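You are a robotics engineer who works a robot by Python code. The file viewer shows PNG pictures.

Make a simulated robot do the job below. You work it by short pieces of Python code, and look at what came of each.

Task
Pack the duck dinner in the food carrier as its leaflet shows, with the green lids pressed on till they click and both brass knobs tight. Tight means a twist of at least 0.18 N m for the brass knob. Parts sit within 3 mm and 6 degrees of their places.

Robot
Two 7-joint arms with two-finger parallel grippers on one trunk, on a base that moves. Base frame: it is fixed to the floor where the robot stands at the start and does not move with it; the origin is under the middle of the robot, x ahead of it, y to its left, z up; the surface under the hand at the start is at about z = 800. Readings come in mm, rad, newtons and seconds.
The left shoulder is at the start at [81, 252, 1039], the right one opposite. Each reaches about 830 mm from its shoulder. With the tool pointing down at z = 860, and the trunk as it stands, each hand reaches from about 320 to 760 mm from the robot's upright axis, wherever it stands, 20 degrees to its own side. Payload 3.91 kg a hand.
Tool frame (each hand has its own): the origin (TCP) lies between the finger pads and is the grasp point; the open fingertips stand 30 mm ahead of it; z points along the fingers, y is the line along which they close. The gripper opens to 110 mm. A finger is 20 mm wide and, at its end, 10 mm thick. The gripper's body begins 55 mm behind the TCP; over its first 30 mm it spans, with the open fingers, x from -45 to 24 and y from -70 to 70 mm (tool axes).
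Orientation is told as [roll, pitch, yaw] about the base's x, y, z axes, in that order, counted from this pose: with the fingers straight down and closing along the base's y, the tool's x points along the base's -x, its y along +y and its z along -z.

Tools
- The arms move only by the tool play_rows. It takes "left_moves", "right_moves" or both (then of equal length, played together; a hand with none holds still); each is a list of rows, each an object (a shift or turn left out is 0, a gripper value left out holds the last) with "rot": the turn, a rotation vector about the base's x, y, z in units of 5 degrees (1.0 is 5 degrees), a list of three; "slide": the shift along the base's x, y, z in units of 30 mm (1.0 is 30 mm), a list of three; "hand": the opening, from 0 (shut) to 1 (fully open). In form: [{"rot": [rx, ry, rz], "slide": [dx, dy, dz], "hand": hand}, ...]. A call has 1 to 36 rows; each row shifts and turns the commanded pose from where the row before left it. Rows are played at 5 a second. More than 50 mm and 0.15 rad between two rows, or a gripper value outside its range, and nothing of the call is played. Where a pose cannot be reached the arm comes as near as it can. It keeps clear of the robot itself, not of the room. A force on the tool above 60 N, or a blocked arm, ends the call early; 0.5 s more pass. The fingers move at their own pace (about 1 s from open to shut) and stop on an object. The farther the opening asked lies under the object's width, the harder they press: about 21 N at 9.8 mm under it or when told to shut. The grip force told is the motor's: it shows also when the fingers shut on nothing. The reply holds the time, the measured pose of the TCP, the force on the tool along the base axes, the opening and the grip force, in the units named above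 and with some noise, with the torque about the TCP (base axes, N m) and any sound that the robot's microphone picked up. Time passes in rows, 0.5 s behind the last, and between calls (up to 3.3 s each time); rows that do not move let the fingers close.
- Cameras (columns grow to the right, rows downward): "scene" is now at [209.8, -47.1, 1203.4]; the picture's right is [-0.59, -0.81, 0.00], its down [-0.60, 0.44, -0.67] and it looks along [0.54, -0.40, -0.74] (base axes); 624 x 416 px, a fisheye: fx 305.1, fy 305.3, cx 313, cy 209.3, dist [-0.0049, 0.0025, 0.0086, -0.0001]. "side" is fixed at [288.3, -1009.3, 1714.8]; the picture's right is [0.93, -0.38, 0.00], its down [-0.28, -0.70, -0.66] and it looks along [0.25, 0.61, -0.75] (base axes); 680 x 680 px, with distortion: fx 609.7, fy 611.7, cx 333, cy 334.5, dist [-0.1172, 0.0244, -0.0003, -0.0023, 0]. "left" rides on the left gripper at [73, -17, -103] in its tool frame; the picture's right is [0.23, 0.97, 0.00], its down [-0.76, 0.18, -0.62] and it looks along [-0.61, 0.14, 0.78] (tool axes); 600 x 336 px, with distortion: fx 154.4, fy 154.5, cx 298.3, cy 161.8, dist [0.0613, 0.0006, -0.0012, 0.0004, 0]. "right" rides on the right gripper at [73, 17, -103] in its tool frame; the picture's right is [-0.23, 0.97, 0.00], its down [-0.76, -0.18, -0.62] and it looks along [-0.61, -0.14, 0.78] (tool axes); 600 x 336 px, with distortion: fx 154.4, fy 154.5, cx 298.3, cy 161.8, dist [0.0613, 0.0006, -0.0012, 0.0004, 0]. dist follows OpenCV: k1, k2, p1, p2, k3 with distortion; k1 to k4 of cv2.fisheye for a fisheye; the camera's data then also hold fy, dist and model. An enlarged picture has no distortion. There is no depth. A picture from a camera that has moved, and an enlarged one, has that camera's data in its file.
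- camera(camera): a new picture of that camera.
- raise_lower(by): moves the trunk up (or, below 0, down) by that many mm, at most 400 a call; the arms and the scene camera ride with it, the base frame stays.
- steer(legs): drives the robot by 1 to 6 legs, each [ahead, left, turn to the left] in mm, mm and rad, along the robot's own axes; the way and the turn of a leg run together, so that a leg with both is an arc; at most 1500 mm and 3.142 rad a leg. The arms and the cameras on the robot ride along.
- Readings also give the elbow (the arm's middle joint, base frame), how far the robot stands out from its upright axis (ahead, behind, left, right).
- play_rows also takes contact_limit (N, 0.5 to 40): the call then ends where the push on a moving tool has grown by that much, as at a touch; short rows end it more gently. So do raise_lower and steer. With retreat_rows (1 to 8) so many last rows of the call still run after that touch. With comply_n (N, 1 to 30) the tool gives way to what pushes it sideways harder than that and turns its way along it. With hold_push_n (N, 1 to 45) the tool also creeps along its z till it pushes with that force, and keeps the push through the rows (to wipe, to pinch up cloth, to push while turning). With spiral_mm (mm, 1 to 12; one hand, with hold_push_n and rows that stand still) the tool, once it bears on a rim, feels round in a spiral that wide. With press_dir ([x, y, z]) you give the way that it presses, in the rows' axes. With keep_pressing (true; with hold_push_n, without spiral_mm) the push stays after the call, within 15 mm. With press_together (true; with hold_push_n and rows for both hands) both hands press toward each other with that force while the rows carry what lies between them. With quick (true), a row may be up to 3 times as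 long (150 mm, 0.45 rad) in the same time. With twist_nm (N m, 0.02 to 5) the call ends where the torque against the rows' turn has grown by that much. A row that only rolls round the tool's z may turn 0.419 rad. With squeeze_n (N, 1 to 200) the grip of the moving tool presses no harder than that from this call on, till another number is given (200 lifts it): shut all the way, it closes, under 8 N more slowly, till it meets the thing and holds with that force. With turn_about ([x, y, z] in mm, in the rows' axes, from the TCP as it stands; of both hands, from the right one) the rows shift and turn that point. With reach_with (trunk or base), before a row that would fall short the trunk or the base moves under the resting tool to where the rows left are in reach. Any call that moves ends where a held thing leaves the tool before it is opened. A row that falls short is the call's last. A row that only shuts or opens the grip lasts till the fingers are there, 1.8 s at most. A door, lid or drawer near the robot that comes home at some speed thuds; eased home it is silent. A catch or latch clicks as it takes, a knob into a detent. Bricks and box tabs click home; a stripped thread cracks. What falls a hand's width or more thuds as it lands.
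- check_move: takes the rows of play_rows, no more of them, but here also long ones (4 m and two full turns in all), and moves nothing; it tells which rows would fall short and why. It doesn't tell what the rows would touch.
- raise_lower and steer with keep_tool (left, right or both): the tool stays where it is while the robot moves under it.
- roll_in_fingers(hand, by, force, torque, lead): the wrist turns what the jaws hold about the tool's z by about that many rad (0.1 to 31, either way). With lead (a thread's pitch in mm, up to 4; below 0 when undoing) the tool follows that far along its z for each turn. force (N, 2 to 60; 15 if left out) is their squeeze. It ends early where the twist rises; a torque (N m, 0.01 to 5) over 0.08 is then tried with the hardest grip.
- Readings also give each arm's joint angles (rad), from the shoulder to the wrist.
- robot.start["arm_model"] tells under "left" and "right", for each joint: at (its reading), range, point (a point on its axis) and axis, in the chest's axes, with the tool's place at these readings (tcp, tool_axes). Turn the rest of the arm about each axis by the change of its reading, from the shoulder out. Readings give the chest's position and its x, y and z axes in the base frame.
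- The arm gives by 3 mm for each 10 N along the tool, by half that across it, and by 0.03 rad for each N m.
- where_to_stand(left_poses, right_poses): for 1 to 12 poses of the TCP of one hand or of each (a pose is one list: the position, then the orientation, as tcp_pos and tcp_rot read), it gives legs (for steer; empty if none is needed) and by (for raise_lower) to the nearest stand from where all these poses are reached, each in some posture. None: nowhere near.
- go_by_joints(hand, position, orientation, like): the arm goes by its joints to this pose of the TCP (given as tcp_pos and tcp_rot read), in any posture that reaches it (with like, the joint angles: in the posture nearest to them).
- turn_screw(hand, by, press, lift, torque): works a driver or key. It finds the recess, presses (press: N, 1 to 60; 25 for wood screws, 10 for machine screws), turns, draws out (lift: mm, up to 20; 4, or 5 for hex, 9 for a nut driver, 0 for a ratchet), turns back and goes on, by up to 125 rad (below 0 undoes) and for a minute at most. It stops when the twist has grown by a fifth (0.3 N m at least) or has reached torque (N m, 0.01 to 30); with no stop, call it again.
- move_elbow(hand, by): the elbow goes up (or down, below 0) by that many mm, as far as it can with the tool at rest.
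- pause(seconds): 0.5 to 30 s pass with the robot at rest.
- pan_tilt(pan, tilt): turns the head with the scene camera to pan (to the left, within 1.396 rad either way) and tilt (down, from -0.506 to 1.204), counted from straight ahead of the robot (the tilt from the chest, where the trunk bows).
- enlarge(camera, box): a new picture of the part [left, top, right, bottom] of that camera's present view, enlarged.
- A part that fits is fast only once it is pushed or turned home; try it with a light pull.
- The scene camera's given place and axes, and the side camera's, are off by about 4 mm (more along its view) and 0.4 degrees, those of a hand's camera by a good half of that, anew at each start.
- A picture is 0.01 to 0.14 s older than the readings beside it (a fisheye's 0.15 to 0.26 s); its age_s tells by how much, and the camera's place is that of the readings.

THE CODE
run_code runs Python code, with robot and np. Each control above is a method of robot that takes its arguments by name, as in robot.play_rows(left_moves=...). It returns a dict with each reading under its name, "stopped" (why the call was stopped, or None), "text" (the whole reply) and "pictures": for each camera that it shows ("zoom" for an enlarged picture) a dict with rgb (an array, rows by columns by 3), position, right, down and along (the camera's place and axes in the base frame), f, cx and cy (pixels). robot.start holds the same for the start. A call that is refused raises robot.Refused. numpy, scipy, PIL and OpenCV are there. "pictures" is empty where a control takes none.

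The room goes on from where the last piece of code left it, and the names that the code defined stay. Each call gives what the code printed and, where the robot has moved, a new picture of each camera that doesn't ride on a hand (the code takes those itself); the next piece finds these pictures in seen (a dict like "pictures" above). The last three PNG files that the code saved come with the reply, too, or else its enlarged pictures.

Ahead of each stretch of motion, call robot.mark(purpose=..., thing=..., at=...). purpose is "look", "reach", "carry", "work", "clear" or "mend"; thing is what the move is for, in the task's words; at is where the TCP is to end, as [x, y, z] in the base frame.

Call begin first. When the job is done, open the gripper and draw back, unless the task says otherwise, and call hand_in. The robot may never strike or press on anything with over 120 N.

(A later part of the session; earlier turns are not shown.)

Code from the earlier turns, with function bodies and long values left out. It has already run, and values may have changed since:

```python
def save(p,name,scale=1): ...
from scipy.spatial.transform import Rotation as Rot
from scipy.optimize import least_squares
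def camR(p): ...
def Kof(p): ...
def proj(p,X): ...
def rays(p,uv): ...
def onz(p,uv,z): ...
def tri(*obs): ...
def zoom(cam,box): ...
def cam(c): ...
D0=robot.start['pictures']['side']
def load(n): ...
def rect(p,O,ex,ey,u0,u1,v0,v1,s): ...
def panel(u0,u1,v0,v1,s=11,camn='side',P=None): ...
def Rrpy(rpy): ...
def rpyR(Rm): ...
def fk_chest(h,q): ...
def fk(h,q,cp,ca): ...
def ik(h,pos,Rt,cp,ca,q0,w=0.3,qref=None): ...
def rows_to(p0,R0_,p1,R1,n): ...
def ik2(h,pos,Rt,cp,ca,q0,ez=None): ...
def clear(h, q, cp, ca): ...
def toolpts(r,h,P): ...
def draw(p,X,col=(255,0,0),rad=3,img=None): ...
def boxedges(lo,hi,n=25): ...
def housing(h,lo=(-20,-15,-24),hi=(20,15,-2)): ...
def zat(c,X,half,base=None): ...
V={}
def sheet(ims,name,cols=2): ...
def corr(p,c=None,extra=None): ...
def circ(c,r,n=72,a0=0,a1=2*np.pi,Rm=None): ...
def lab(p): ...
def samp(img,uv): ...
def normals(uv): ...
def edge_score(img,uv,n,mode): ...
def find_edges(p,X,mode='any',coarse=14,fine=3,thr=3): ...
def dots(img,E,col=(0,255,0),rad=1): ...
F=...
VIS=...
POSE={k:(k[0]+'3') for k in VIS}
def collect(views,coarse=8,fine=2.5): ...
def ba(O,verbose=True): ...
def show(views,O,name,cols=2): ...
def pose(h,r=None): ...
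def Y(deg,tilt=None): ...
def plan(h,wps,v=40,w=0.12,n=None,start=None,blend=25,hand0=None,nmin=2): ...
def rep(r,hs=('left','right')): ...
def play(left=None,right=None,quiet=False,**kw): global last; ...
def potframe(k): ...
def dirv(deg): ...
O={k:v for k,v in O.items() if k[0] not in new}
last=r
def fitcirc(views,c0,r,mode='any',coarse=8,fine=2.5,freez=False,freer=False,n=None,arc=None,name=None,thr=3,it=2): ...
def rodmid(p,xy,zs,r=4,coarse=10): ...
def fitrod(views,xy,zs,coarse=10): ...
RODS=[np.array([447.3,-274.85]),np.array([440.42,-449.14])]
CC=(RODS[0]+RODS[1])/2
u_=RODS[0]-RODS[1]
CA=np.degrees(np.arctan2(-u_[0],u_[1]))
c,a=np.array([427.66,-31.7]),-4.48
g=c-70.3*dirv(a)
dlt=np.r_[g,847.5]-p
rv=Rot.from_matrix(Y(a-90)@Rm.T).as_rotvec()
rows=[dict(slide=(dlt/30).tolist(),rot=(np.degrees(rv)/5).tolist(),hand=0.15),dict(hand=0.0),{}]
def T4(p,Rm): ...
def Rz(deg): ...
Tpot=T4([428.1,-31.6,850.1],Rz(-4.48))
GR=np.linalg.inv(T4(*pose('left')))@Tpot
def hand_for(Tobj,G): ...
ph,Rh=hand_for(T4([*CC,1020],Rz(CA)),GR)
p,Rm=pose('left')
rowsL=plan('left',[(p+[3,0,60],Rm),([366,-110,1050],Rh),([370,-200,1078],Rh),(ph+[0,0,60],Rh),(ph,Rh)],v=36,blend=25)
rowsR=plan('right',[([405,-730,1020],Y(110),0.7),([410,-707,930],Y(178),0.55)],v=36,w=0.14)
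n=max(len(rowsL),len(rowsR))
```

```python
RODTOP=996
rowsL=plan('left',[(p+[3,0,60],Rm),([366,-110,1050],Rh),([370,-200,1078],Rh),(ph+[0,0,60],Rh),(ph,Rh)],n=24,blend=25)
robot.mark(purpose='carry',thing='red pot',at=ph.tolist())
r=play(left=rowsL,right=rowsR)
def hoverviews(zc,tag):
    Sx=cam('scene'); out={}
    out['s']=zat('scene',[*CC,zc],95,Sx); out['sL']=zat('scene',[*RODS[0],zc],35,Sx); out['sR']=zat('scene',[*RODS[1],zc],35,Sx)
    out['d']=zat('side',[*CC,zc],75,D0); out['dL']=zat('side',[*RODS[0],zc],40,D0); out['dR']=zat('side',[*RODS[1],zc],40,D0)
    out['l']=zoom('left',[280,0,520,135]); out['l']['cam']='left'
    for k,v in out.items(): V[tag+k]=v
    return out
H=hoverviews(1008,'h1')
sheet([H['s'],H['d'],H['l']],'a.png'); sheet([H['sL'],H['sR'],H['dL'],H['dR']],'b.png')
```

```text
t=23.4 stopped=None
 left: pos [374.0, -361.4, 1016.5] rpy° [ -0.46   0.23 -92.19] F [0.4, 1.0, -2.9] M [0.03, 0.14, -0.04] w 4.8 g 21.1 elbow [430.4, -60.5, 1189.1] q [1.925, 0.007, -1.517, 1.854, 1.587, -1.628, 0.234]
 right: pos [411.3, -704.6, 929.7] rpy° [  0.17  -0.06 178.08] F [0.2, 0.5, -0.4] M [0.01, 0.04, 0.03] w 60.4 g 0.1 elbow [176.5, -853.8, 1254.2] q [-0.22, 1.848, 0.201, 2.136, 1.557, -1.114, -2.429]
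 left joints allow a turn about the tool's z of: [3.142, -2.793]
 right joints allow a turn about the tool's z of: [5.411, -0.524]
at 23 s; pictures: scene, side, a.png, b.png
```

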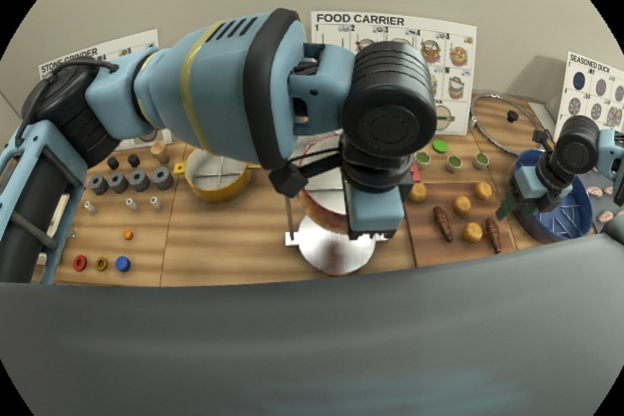

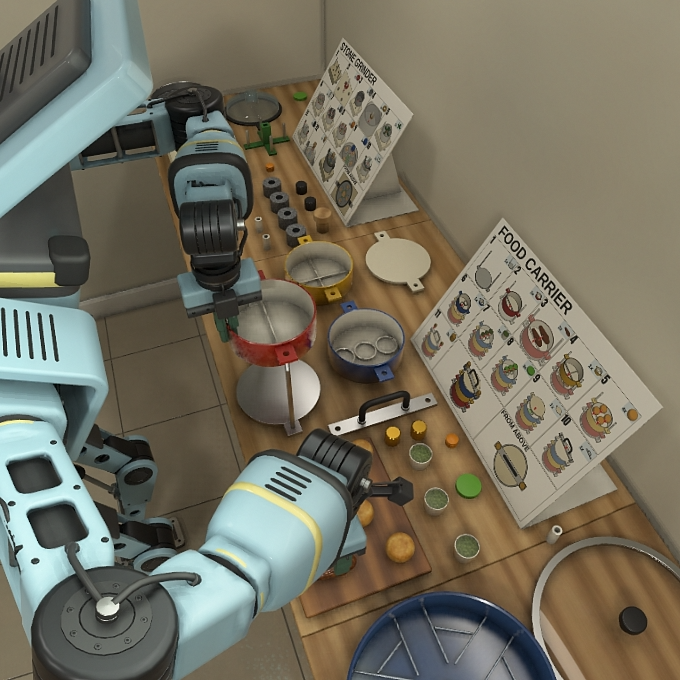

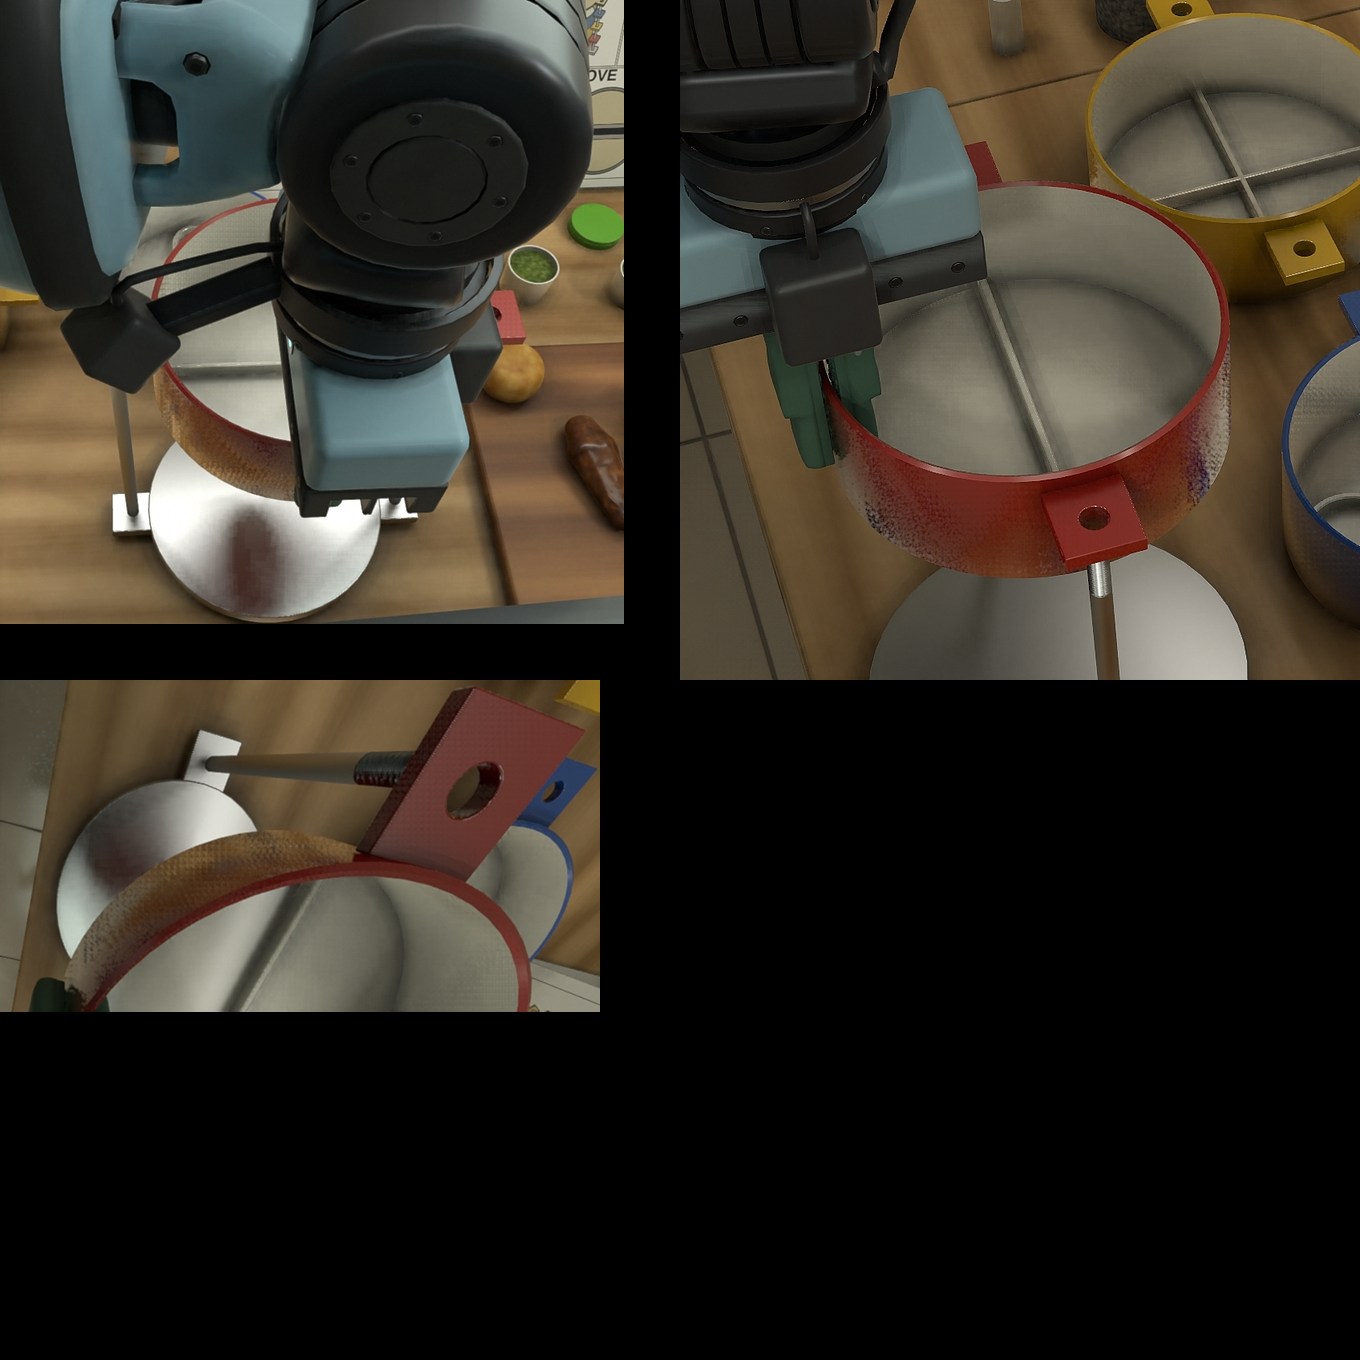

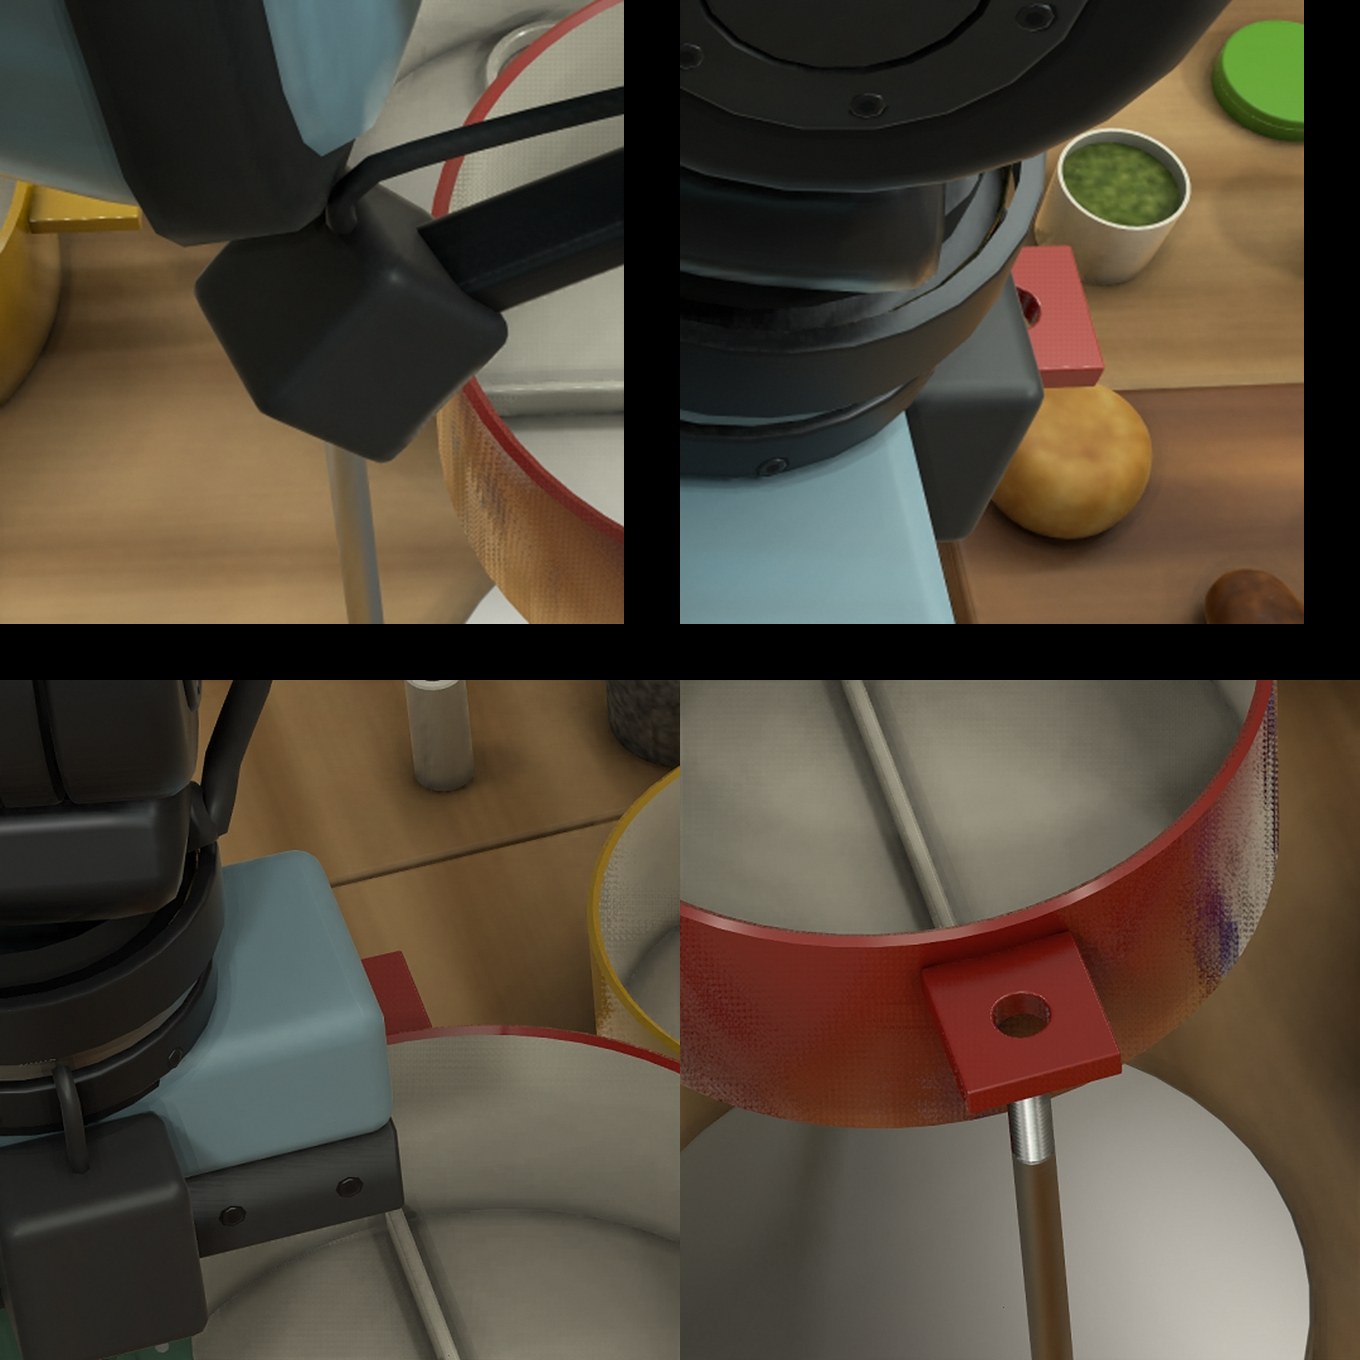

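```python
F['r2L']=np.r_[434.4,55.4,843.7,5.1]
V['l5']['cam']='left'
new={'l5':'r2 r2L','s_red3':'r2 r2L','d5':'r2 r2L'}
VIS.update(new); POSE.update(l5='l5',d5='d')
O.update(collect(new,6,5))
V['r7']=zoom('right',[150,0,450,168]); V['r7']['cam']='right'; R7=cam('right'); R7['cam']='right'
save(R7,'r.png',2)
ba(O,False); O.update(collect(new,0,2.5)); show(list(new),O,'a.png'); ba(O)
```

```text
scene [-3.38  2.26 -0.44] [ 0.18  0.22 -0.61] sd [0.65 0.81 1.  ] [0.05 0.06 0.07]
side [-2.88 -1.24  2.28] [0.03 0.14 0.09] sd [1.34 1.13 1.49] [0.04 0.06 0.06]
left [ 0.17  1.6  -1.14] [ 0.07 -0.02 -0.04] sd [0.38 0.75 0.86] [0.05 0.06 0.06]
right [-3.57  0.32 -1.44] [-0.07  0.06  0.26] sd [0.89 1.   1.11] [0.07 0.07 0.07]
barF [ 686.35 -486.35  806.67    4.92] [0.59 0.56 1.22 0.07]
barN [ 512.41 -479.5   806.68    5.02] [0.51 0.5  1.2  0.05]
blu [ 628.25 -338.9   850.75   69.11] [0.39 0.38 1.17 0.1 ]
bluL [ 631.68 -251.92  844.43    5.02] [0.34 0.32 1.17 0.06]
bluR [ 624.69 -426.01  844.67    5.04] [0.48 0.47 1.18 0.05]
covL [804.45 -42.89 810.03   4.84] [0.53 0.47 1.25 0.05]
covR [ 800.91 -217.07  810.28    4.87] [0.5  0.44 1.22 0.05]
r2 [428.01 -32.25 850.67  69.11] [0.31 0.31 1.15 0.1 ]
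r2L [434.99  54.16 844.84   4.92] [0.37 0.37 1.18 0.07]
red [ 461.76 -114.54  850.46   69.14] [0.29 0.31 1.15 0.1 ]
redL [465.19 -27.57 843.91   5.13] [0.32 0.35 1.17 0.07]
redR [ 458.29 -201.6   844.09    5.17] [0.31 0.31 1.18 0.07]
yel [ 619.09 -118.09  850.46   68.98] [0.3  0.28 1.16 0.1 ]
yelL [622.42 -31.27 844.41   4.87] [0.35 0.31 1.18 0.05]
yelR [ 615.56 -205.12  844.47    4.9 ] [0.3  0.29 1.16 0.05]
{'s_red:red': 0.06, 's_red:redL': 0.11, 's_red:redR': 0.09, 's_yel:yel': 0.09, 's_yel:yelL': 0.08, 's_yel:yelR': 0.1, 's_blu:blu': 0.06, 's_blu:bluL': 0.08, 's_blu:bluR': 0.09, 's_cov:covL': 0.07, 's_cov:covR': 0.06, 's_bar:barN': 0.03, 's_bar:barF': 0.09, 'A:red': 0.16, 'A:yel': 0.25, 'A:blu': 0.28, 'A:redL': 0.12, 'A:redR': 0.11, 'A:yelL': 0.24, 'A:yelR': 0.4, 'A:bluL': 0.42, 'A:covL': 0.35, 'A:covR': 0.54, 'A:barN': 0.75, 'B:yel': 0.16, 'B:blu': 0.1, 'B:yelL': 0.14, 'B:yelR': 0.12, 'B:bluL': 0.16, 'B:bluR': 0.14, 'B:covL': 0.21, 'B:covR': 0.16, 'B:barN': 0.15, 'B:barF': 0.12, 'd_red:red': 0.07, 'd_red:redL': 0.11, 'd_blu:blu': 0.06, 'd_blu:bluL': 0.09, 'd_blu:bluR': 0.15, 'd_cov:covL': 0.15, 'd_cov:covR': 0.12, 'l_red:red': 0.15, 'l_red:redL': 0.1, 'l_red:redR': 0.09, 'l_yel:yel': 0.08, 'l_yel:yelL': 0.04, 'l_yel:yelR': 0.06, 'l_yel:bluL': 0.13, 'l_blu:blu': 0.08, 'l_blu:bluL': 0.09, 'l_cov:covL': 0.12, 'l_cov:covR': 0.09, 'l_bar:barN': 0.13, 'r_bar:barN': 0.09, 'r_bar:bluR': 0.19, 'r_blu:blu': 0.09, 'r_blu:bluL': 0.31, 'r_blu:bluR': 0.35, 'r_blu:yelR': 0.08, 'r_blu:covR': 0.11, 'r_blu:barN': 0.1, 'r_cov:covL': 0.11, 'r_cov:covR': 0.11, 'd_red3:r2': 0.05, 's_red3:r2': 0.06, 'l_red3:r2': 0.05, 'l_yel3:yel': 0.14, 'l_yel3:yelL': 0.08, 'l_yel3:yelR': 0.27, 'l_yel3:covR': 0.35, 'l5:r2': 0.05, 'l5:r2L': 0.11, 's_red3:r2L': 0.12, 'd5:r2': 0.07, 'd5:r2L': 0.09}
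{'d': [-0.0, -0.0, 0.0, 0.0, 0.0, 0.0], 'l3': [-0.0, -0.1, 0.1, 0.5, -0.2, -0.5], 'l4': [0.2, 0.3, -0.1, -0.6, 0.4, 0.6], 'l5': [-0.2, -0.2, 0.0, 0.2, -0.2, -0.1], 'r3': [-0.0, 0.0, -0.0, -0.0, 0.0, 0.2], 's0': [0.0, 0.1, -0.1, -0.4, 0.1, 0.1], 's3': [-0.1, -0.1, 0.0, 0.3, -0.4, -0.3], 's4': [0.0, -0.0, 0.0, 0.1, 0.3, 0.0]}
at 23 s; pictures: r.png, a.png
```

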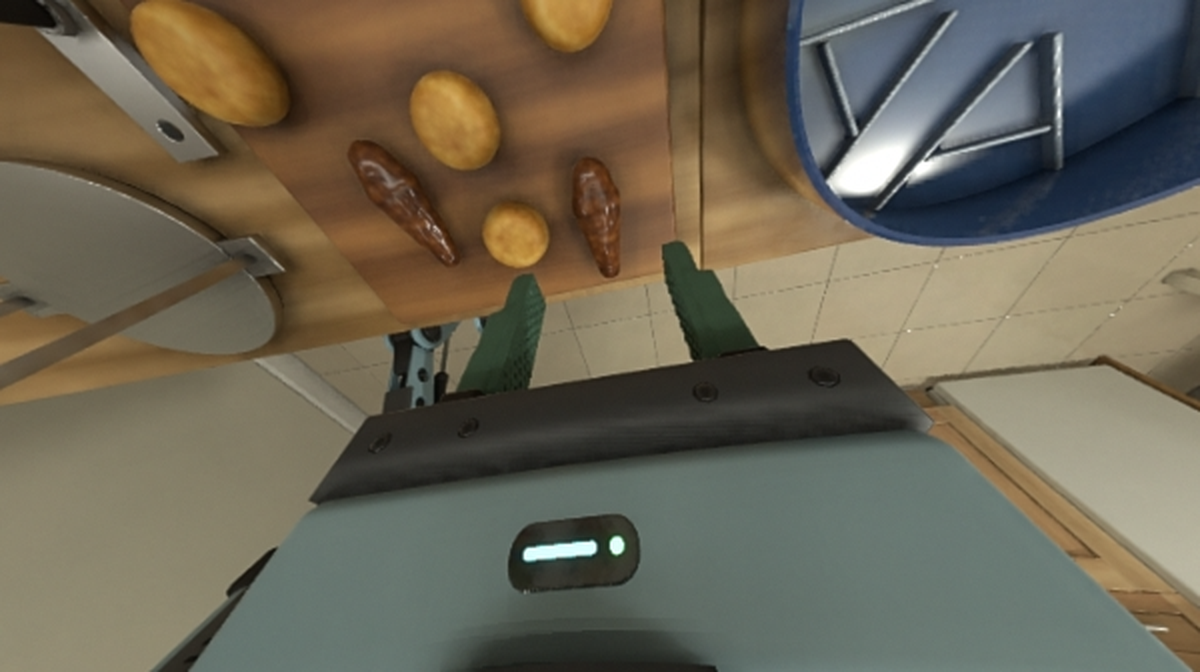

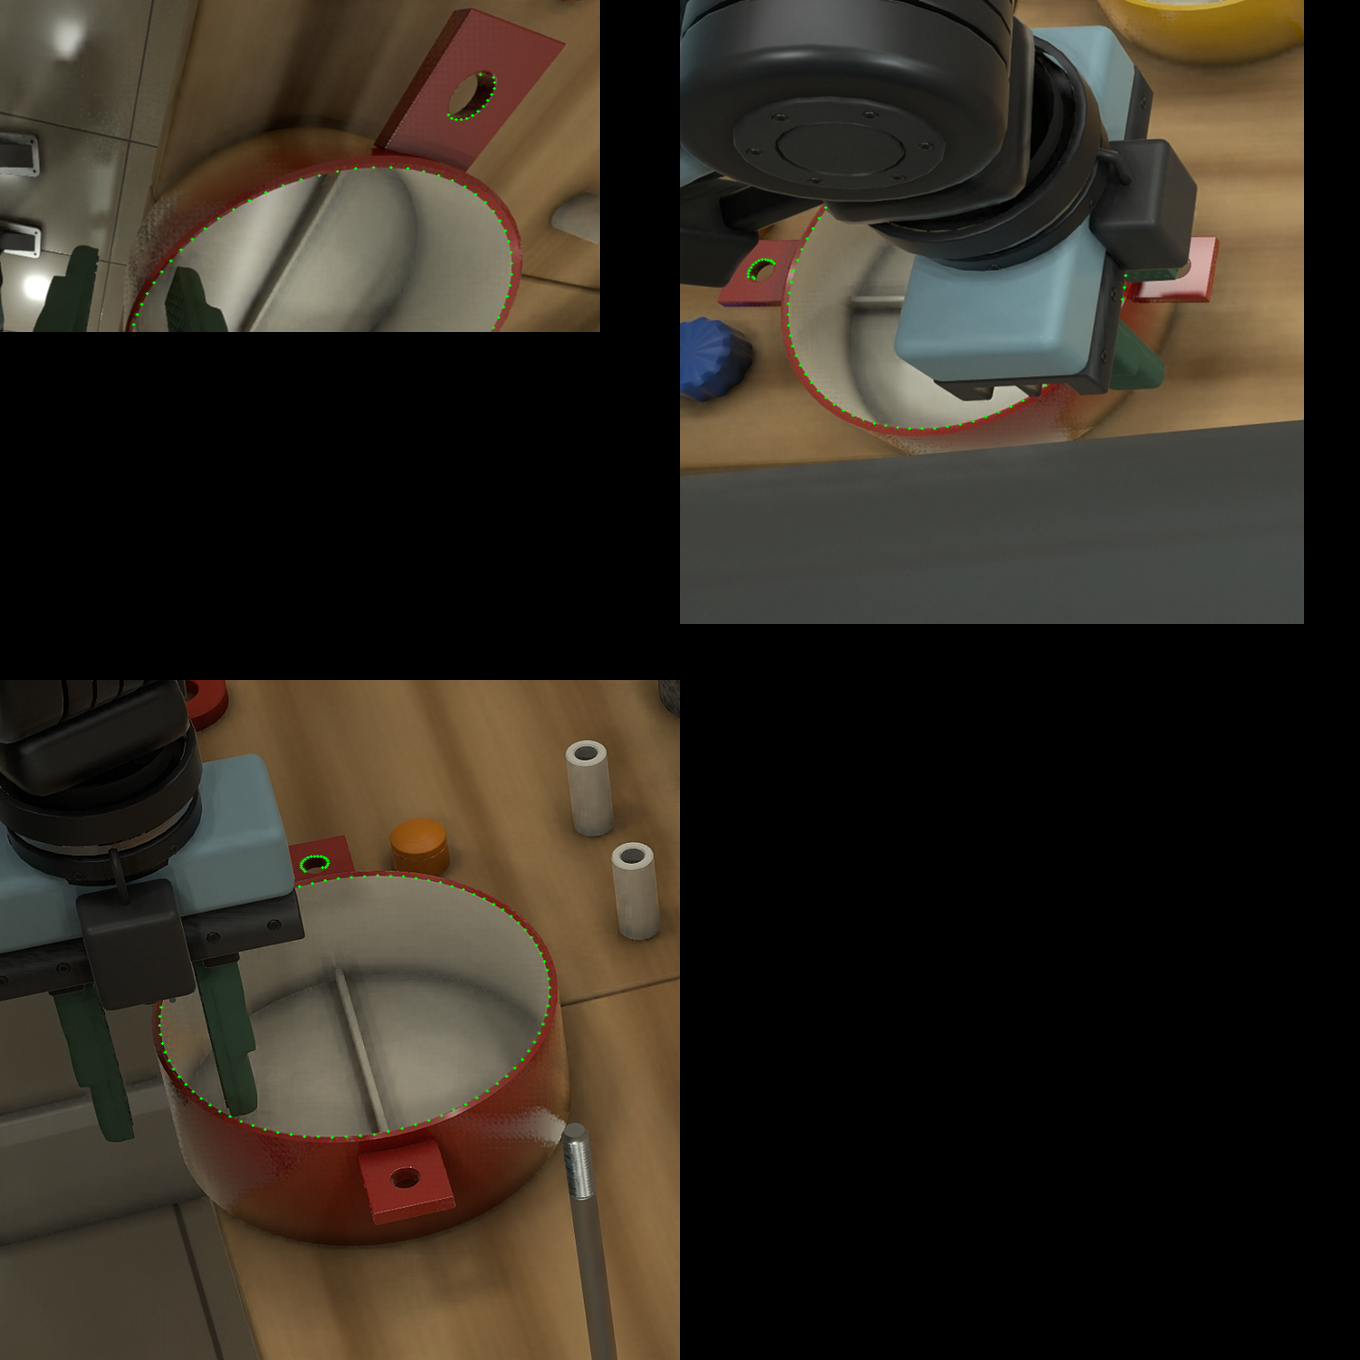

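```python
def fitbody(T0,items,coarse=8,fine=3,it=3,name=None,prior=(3,0.05)):
    """items: list of (view, centre_in_body, r, mode)"""
    T=T0.copy()
    for i in range(it):
        obs=[]
        for p,cb,r_,mode in items:
            X=circ(cb,r_,90 if r_>12 else 28)@T[:3,:3].T+T[:3,3]
            E=find_edges(p,X,mode,coarse if i==0 else 0,fine if i<it-1 else 2)
            if len(E)>2: q=corr(p); obs.append((p,E,q['position'],rays(q,E),np.array(cb,float),r_))
        def mk(x): return T4(T0[:3,3]+x[:3],Rot.from_rotvec(x[3:]).as_matrix()@T0[:3,:3])
        def res(x,split=False):
            Tt=mk(x); out=[]
            for p,E,o,d_,cb,r_ in obs:
                ob=(o-Tt[:3,3])@Tt[:3,:3]; db=d_@Tt[:3,:3]; t=(cb[2]-ob[2])/db[:,2]
                out.append(np.linalg.norm((ob+db*t[:,None])[:,:2]-cb[:2],axis=1)-r_)
            if split: return out
            return np.r_[np.concatenate(out),0.2*x[:3]/prior[0],0.2*x[3:]/prior[1]]
        s=least_squares(res,np.zeros(6),loss='cauchy',f_scale=0.25,x_scale=[1,1,1,.01,.01,.01]); T=mk(s.x)
    print('fit',T[:3,3],Rot.from_matrix(T[:3,:3]).as_euler('xyz',degrees=True),'res',[(len(a),round(float(np.median(np.abs(a))),2)) for a in res(s.x,True)])
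    if name:
        ims={}
        for p,E,o,d_,cb,r_ in obs:
            im=ims.setdefault(id(p),p['rgb'].copy()); draw(corr(p),circ(cb,r_,90 if r_>12 else 28)@T[:3,:3].T+T[:3,3],(255,0,255),0.7,im); dots(im,E,(0,255,0),0.8)
        sheet(list(ims.values()),name)
    return T
HL=np.array([0,87.05,-6.2]); HR=np.array([0,-87.05,-6.2])
def potitems(H): return [(H['d'],[0,0,0],69.1,'chroma_out'),(H['s'],[0,0,0],69.1,'chroma_out'),(H['l'],[0,0,0],69.1,'chroma_out'),(H['l'],HL,5,'dark_in'),(H['dR'],HR,5,'dark_in')]
T=fitbody(T4(*pose('left'))@GR,potitems(H),name='a.png')
zs=np.arange(820,970,4.)
rl=fitrod(['s_car','B','d_red','d5','r_car','h1s'],RODS[0],zs); rr=fitrod(['s_car','B','r_car','s_bar','h1dR'],RODS[1],zs)
print('left hand cam on rod',[ (lambda m:m[0]@rl-m[1])(rodmid(H['l'],rl,z_,coarse=6)) for z_ in (np.arange(830,900,4.),np.arange(900,970,4.))])
for hb,rod in ((HL,rl),(HR,rr)):
    x=T[:3,:3]@(hb+[0,0,-6])+T[:3,3]; print(x,'to rod',rod-x[:2])
```

```text
fit [ 443.98 -364.55 1020.9 ] [ 0.    0.47 -2.68] res [(68, 0.07), (34, 0.08), (3, 0.13), (5, 0.15), (28, 0.09)]
[ 447.44 -274.77] {'s_car': -0.11, 'B': 0.12, 'd_red': -0.0, 'd5': -0.03, 'r_car': 0.11, 'h1s': 0.27}
[ 440.47 -448.83] {'s_car': 0.05, 'B': 0.02, 'r_car': 0.08, 's_bar': -0.05, 'h1dR': -0.01}
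left hand cam on rod [np.float64(-0.5186508880340739), np.float64(-0.6085202545581296)]
[ 447.95 -277.59 1008.7 ] to rod [-0.51  2.82]
[ 439.8  -451.5  1008.69] to rod [0.67 2.67]
at 23 s; pictures: a.png
```

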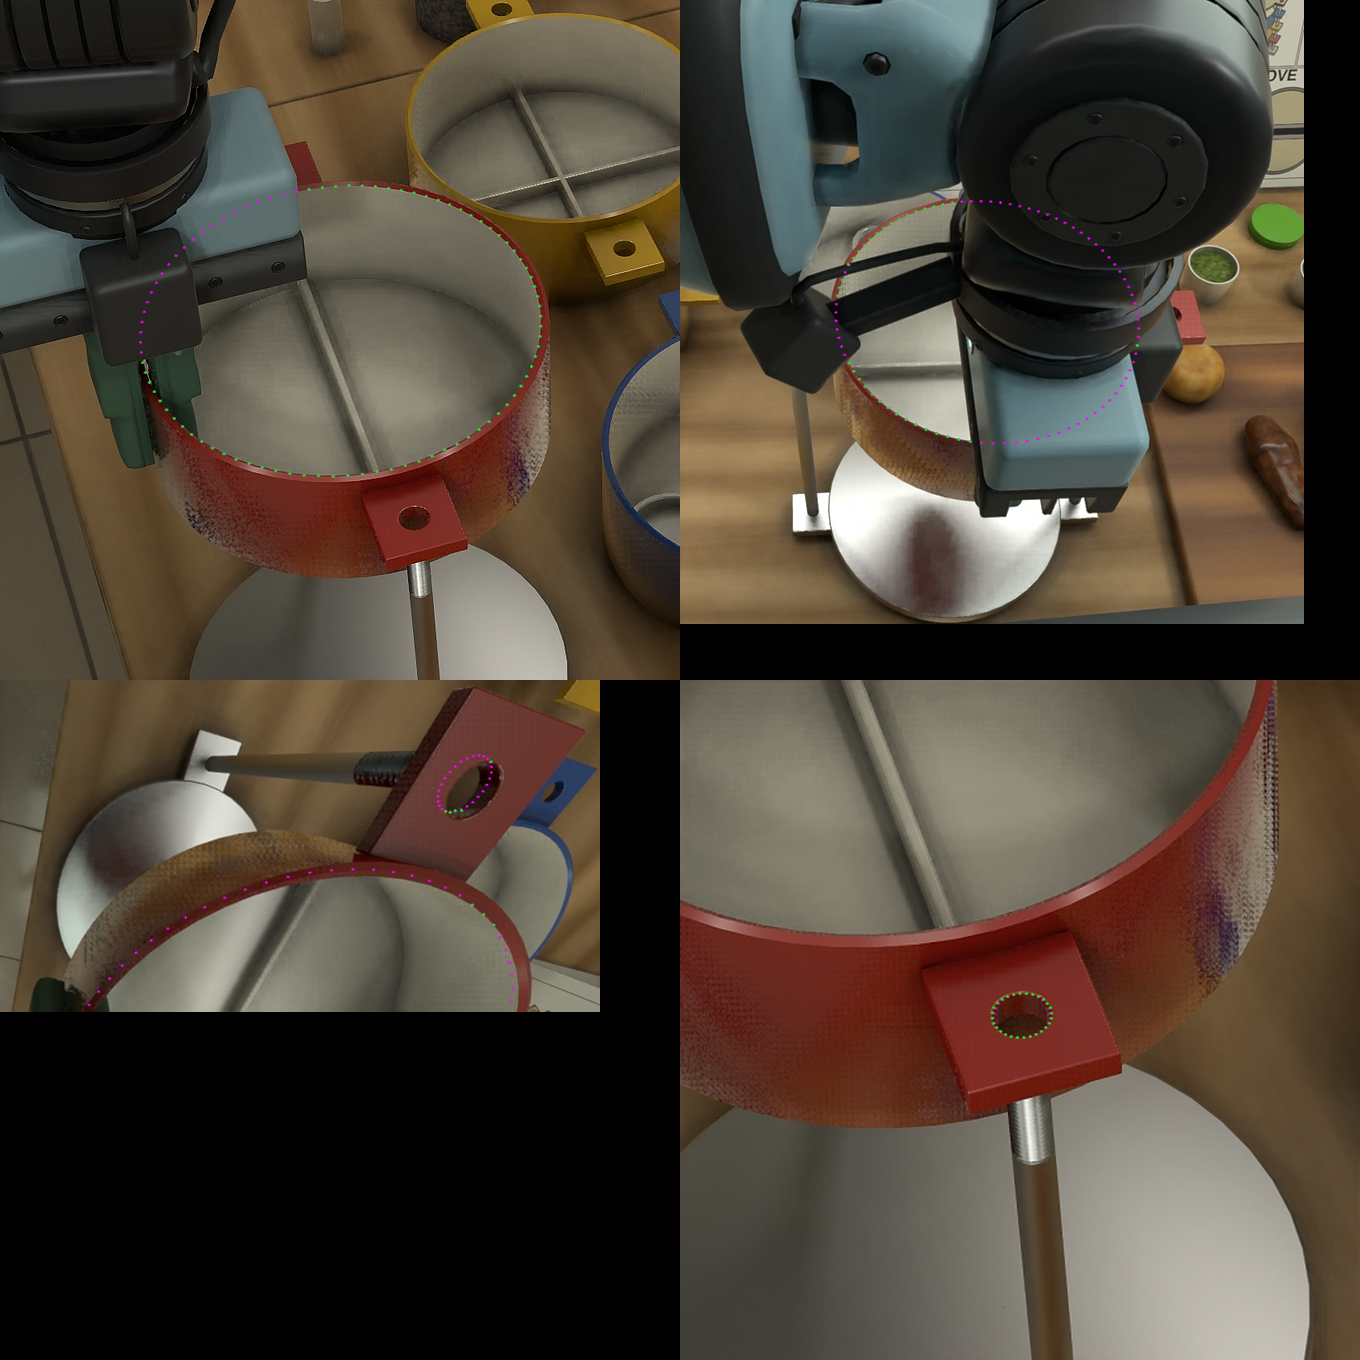

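```python
print(T4(*pose('left'))@GR)
Tl=fitbody(T4(*pose('left'))@GR,potitems(H)[2:4],coarse=14,fine=5,it=4,prior=(2,0.01),name='b.png')
T2=fitbody(Tl,potitems(H),coarse=14,fine=6,it=4,name='a.png')
for TT in (Tl,T2):
  for hb,rod in ((HL,rl),(HR,rr)):
    x=TT[:3,:3]@(hb+[0,0,-6])+TT[:3,3]; print(x,'to rod',rod-x[:2])
```

```text
[[   1.      0.04    0.01  443.08]
 [  -0.04    1.      0.   -364.16]
 [  -0.01   -0.      1.   1019.42]
 [   0.      0.      0.      1.  ]]
fit [ 445.69 -365.46 1022.09] [ 0.04  0.47 -2.82] res [(30, 0.04), (26, 0.15)]
fit [ 443.96 -364.62 1020.94] [-0.03  0.45 -4.67] res [(68, 0.07), (32, 0.1), (4, 0.23), (17, 0.2), (3, 0.33)]
[ 449.87 -278.5  1009.95] to rod [-2.43  3.73]
[ 441.31 -452.39 1009.83] to rod [-0.83  3.56]
[ 450.95 -277.86 1008.69] to rod [-3.51  3.09]
[ 436.78 -451.38 1008.78] to rod [3.69 2.55]
at 23 s; pictures: b.png, a.png
```

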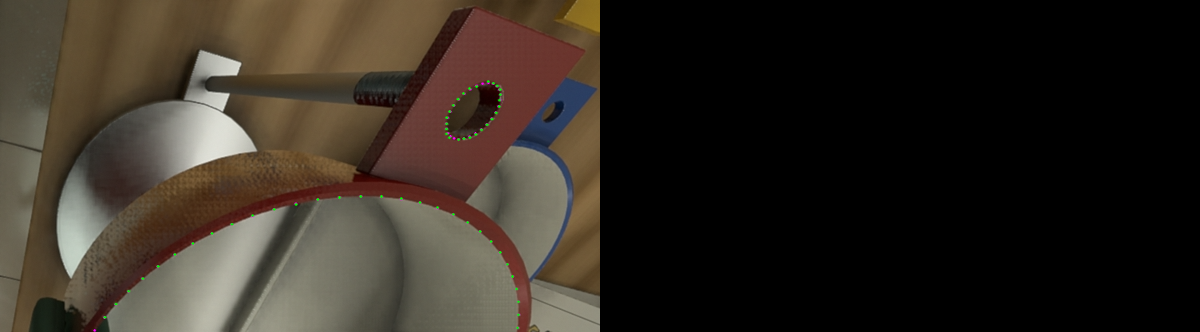

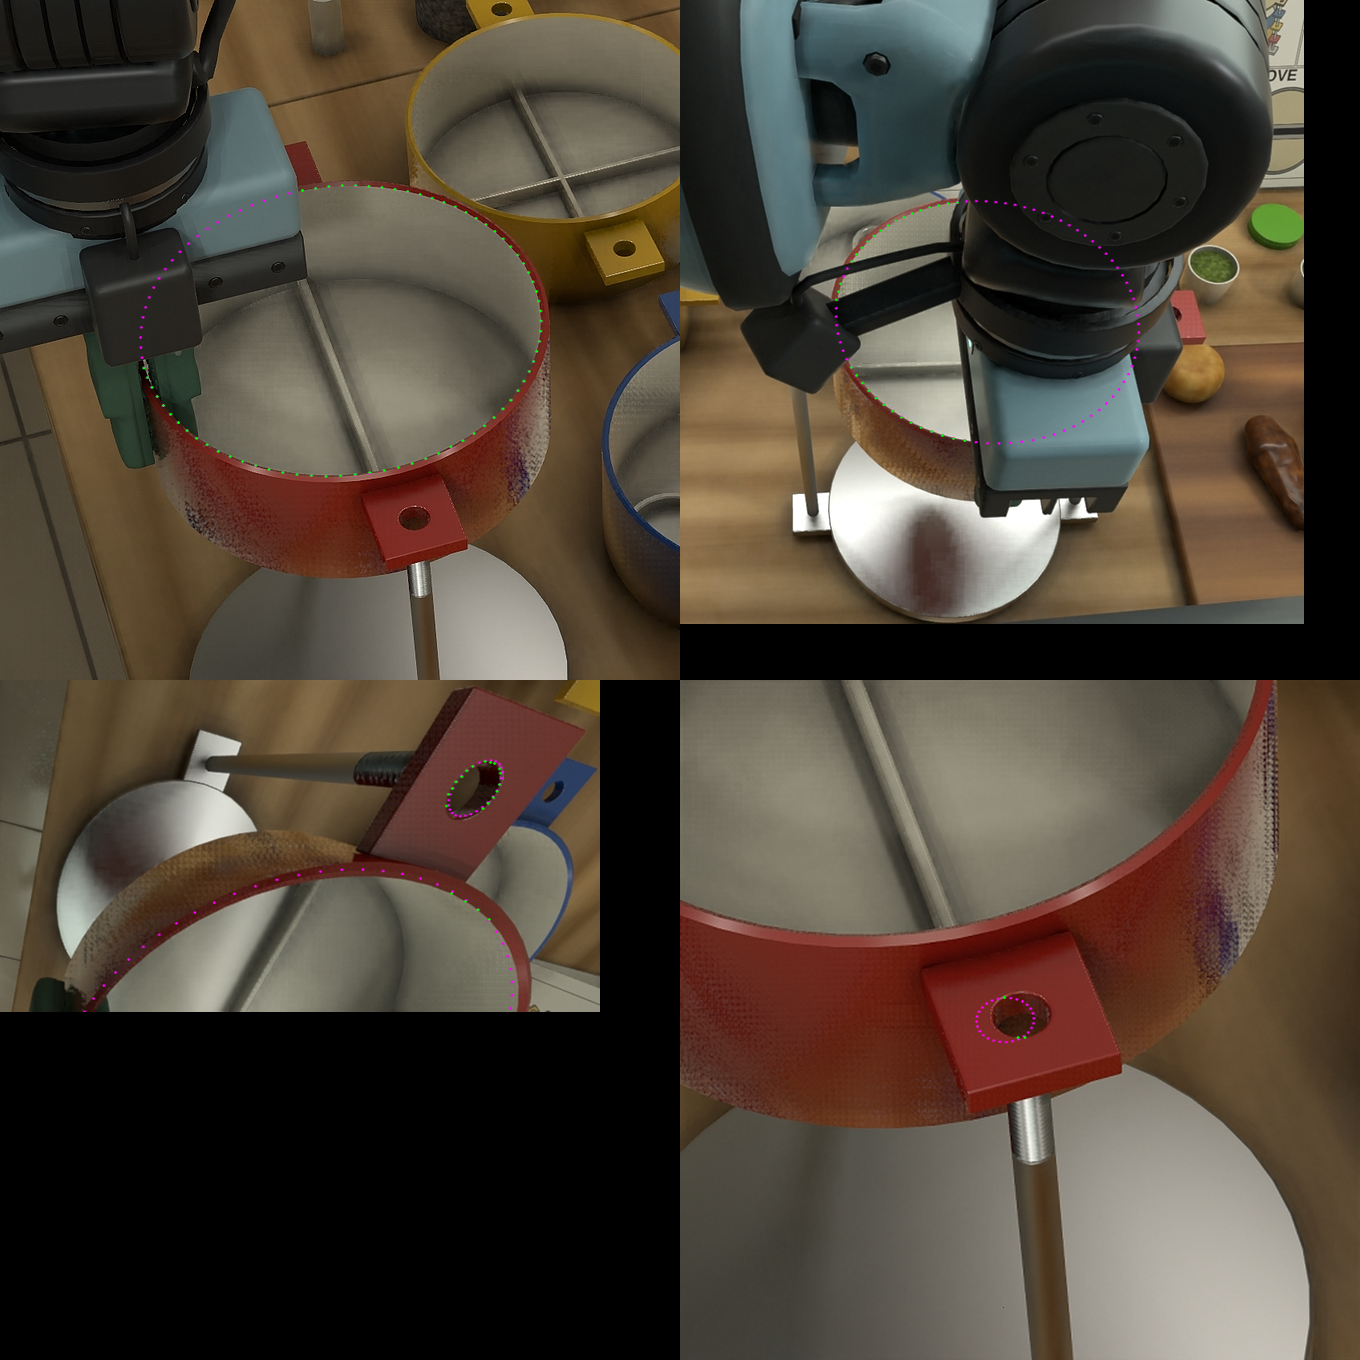

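```python
V['l6']['cam']='left'
T6=fitbody(Tpot,[(V['l6'],[0,0,0],69.1,'chroma_out'),(V['l6'],HL,5,'dark_in')],coarse=10,fine=5,it=4,prior=(2,0.01))
T6d=fitbody(Tpot,[(V['d6'],[0,0,0],69.1,'chroma_out'),(V['d6'],HR,5,'dark_in'),(V['d6'],HL,5,'dark_in')],coarse=10,fine=5,it=4,prior=(0.5,0.01))
def camT(p): q=corr(p); return T4(q['position'],camR(q).T)
Ga=np.linalg.inv(camT(V['l6']))@T6; Gb=np.linalg.inv(camT(H['l']))@Tl
print('pot in camera at grasp / now',Ga[:3,3],Gb[:3,3],Rot.from_matrix(Ga[:3,:3].T@Gb[:3,:3]).as_rotvec(degrees=True))
print('pred from grasp',(camT(H['l'])@Ga)[:3,3])
base=fitcirc([V['s_car'],V['B'],V['l_car']],[*CC,808],76.5,'any',coarse=6,freez=True,freer=True,it=3,name='a.png'); print(base,fitcirc.med)
print('base in left now',fitcirc([H['l']],base[:3],base[3],'any',coarse=6),fitcirc.med)
print('blue in left now',fitcirc([H['l']],F['blu'][:3],69.1,'chroma_out',coarse=6),fitcirc.med,F['blu'], fitcirc([H['l']],F['bluL'][:3],5,'any',coarse=4),F['bluL'])
print('base in head now',fitcirc([H['s']],base[:3],base[3],'any',coarse=6),fitcirc.med)
im=H['l']['rgb'].copy()
for X in (circ(base[:3],base[3],120),circ(F['blu'][:3],69.1,120),circ(F['bluL'][:3],5,20),circ([*rl,976],4,24),circ([*rl,808],4,24)): draw(corr(H['l']),X,(0,255,0),0.6,im)
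save(im,'b.png',2.2)
```

```text
fit [428.1  -32.48 849.47] [ 0.07 -0.04 -4.84] res [(37, 0.04), (17, 0.07)]
fit [428.52 -31.58 850.21] [ 0.01 -0.04 -4.71] res [(69, 0.07), (27, 0.15), (22, 0.11)]
pot in camera at grasp / now [ 68.66   8.53 134.65] [ 68.58   8.67 134.87] [ 0.07  0.12 -0.06]
pred from grasp [ 445.71 -365.2  1022.18]
[ 443.77 -361.8   810.64   76.39] 0.16959847223412794
base in left now [ 445.12 -362.02  810.64   76.39] 0.1581740611326765
blue in left now [ 630.38 -339.31  850.75   69.1 ] 0.02242697658661541 [ 628.25 -338.9   850.75   69.11] [ 633.99 -252.29  844.43    5.  ] [ 631.68 -251.92  844.43    5.02]
base in head now [ 444.2  -361.61  810.64   76.39] 0.1311317250133328
at 23 s; pictures: a.png, b.png
```

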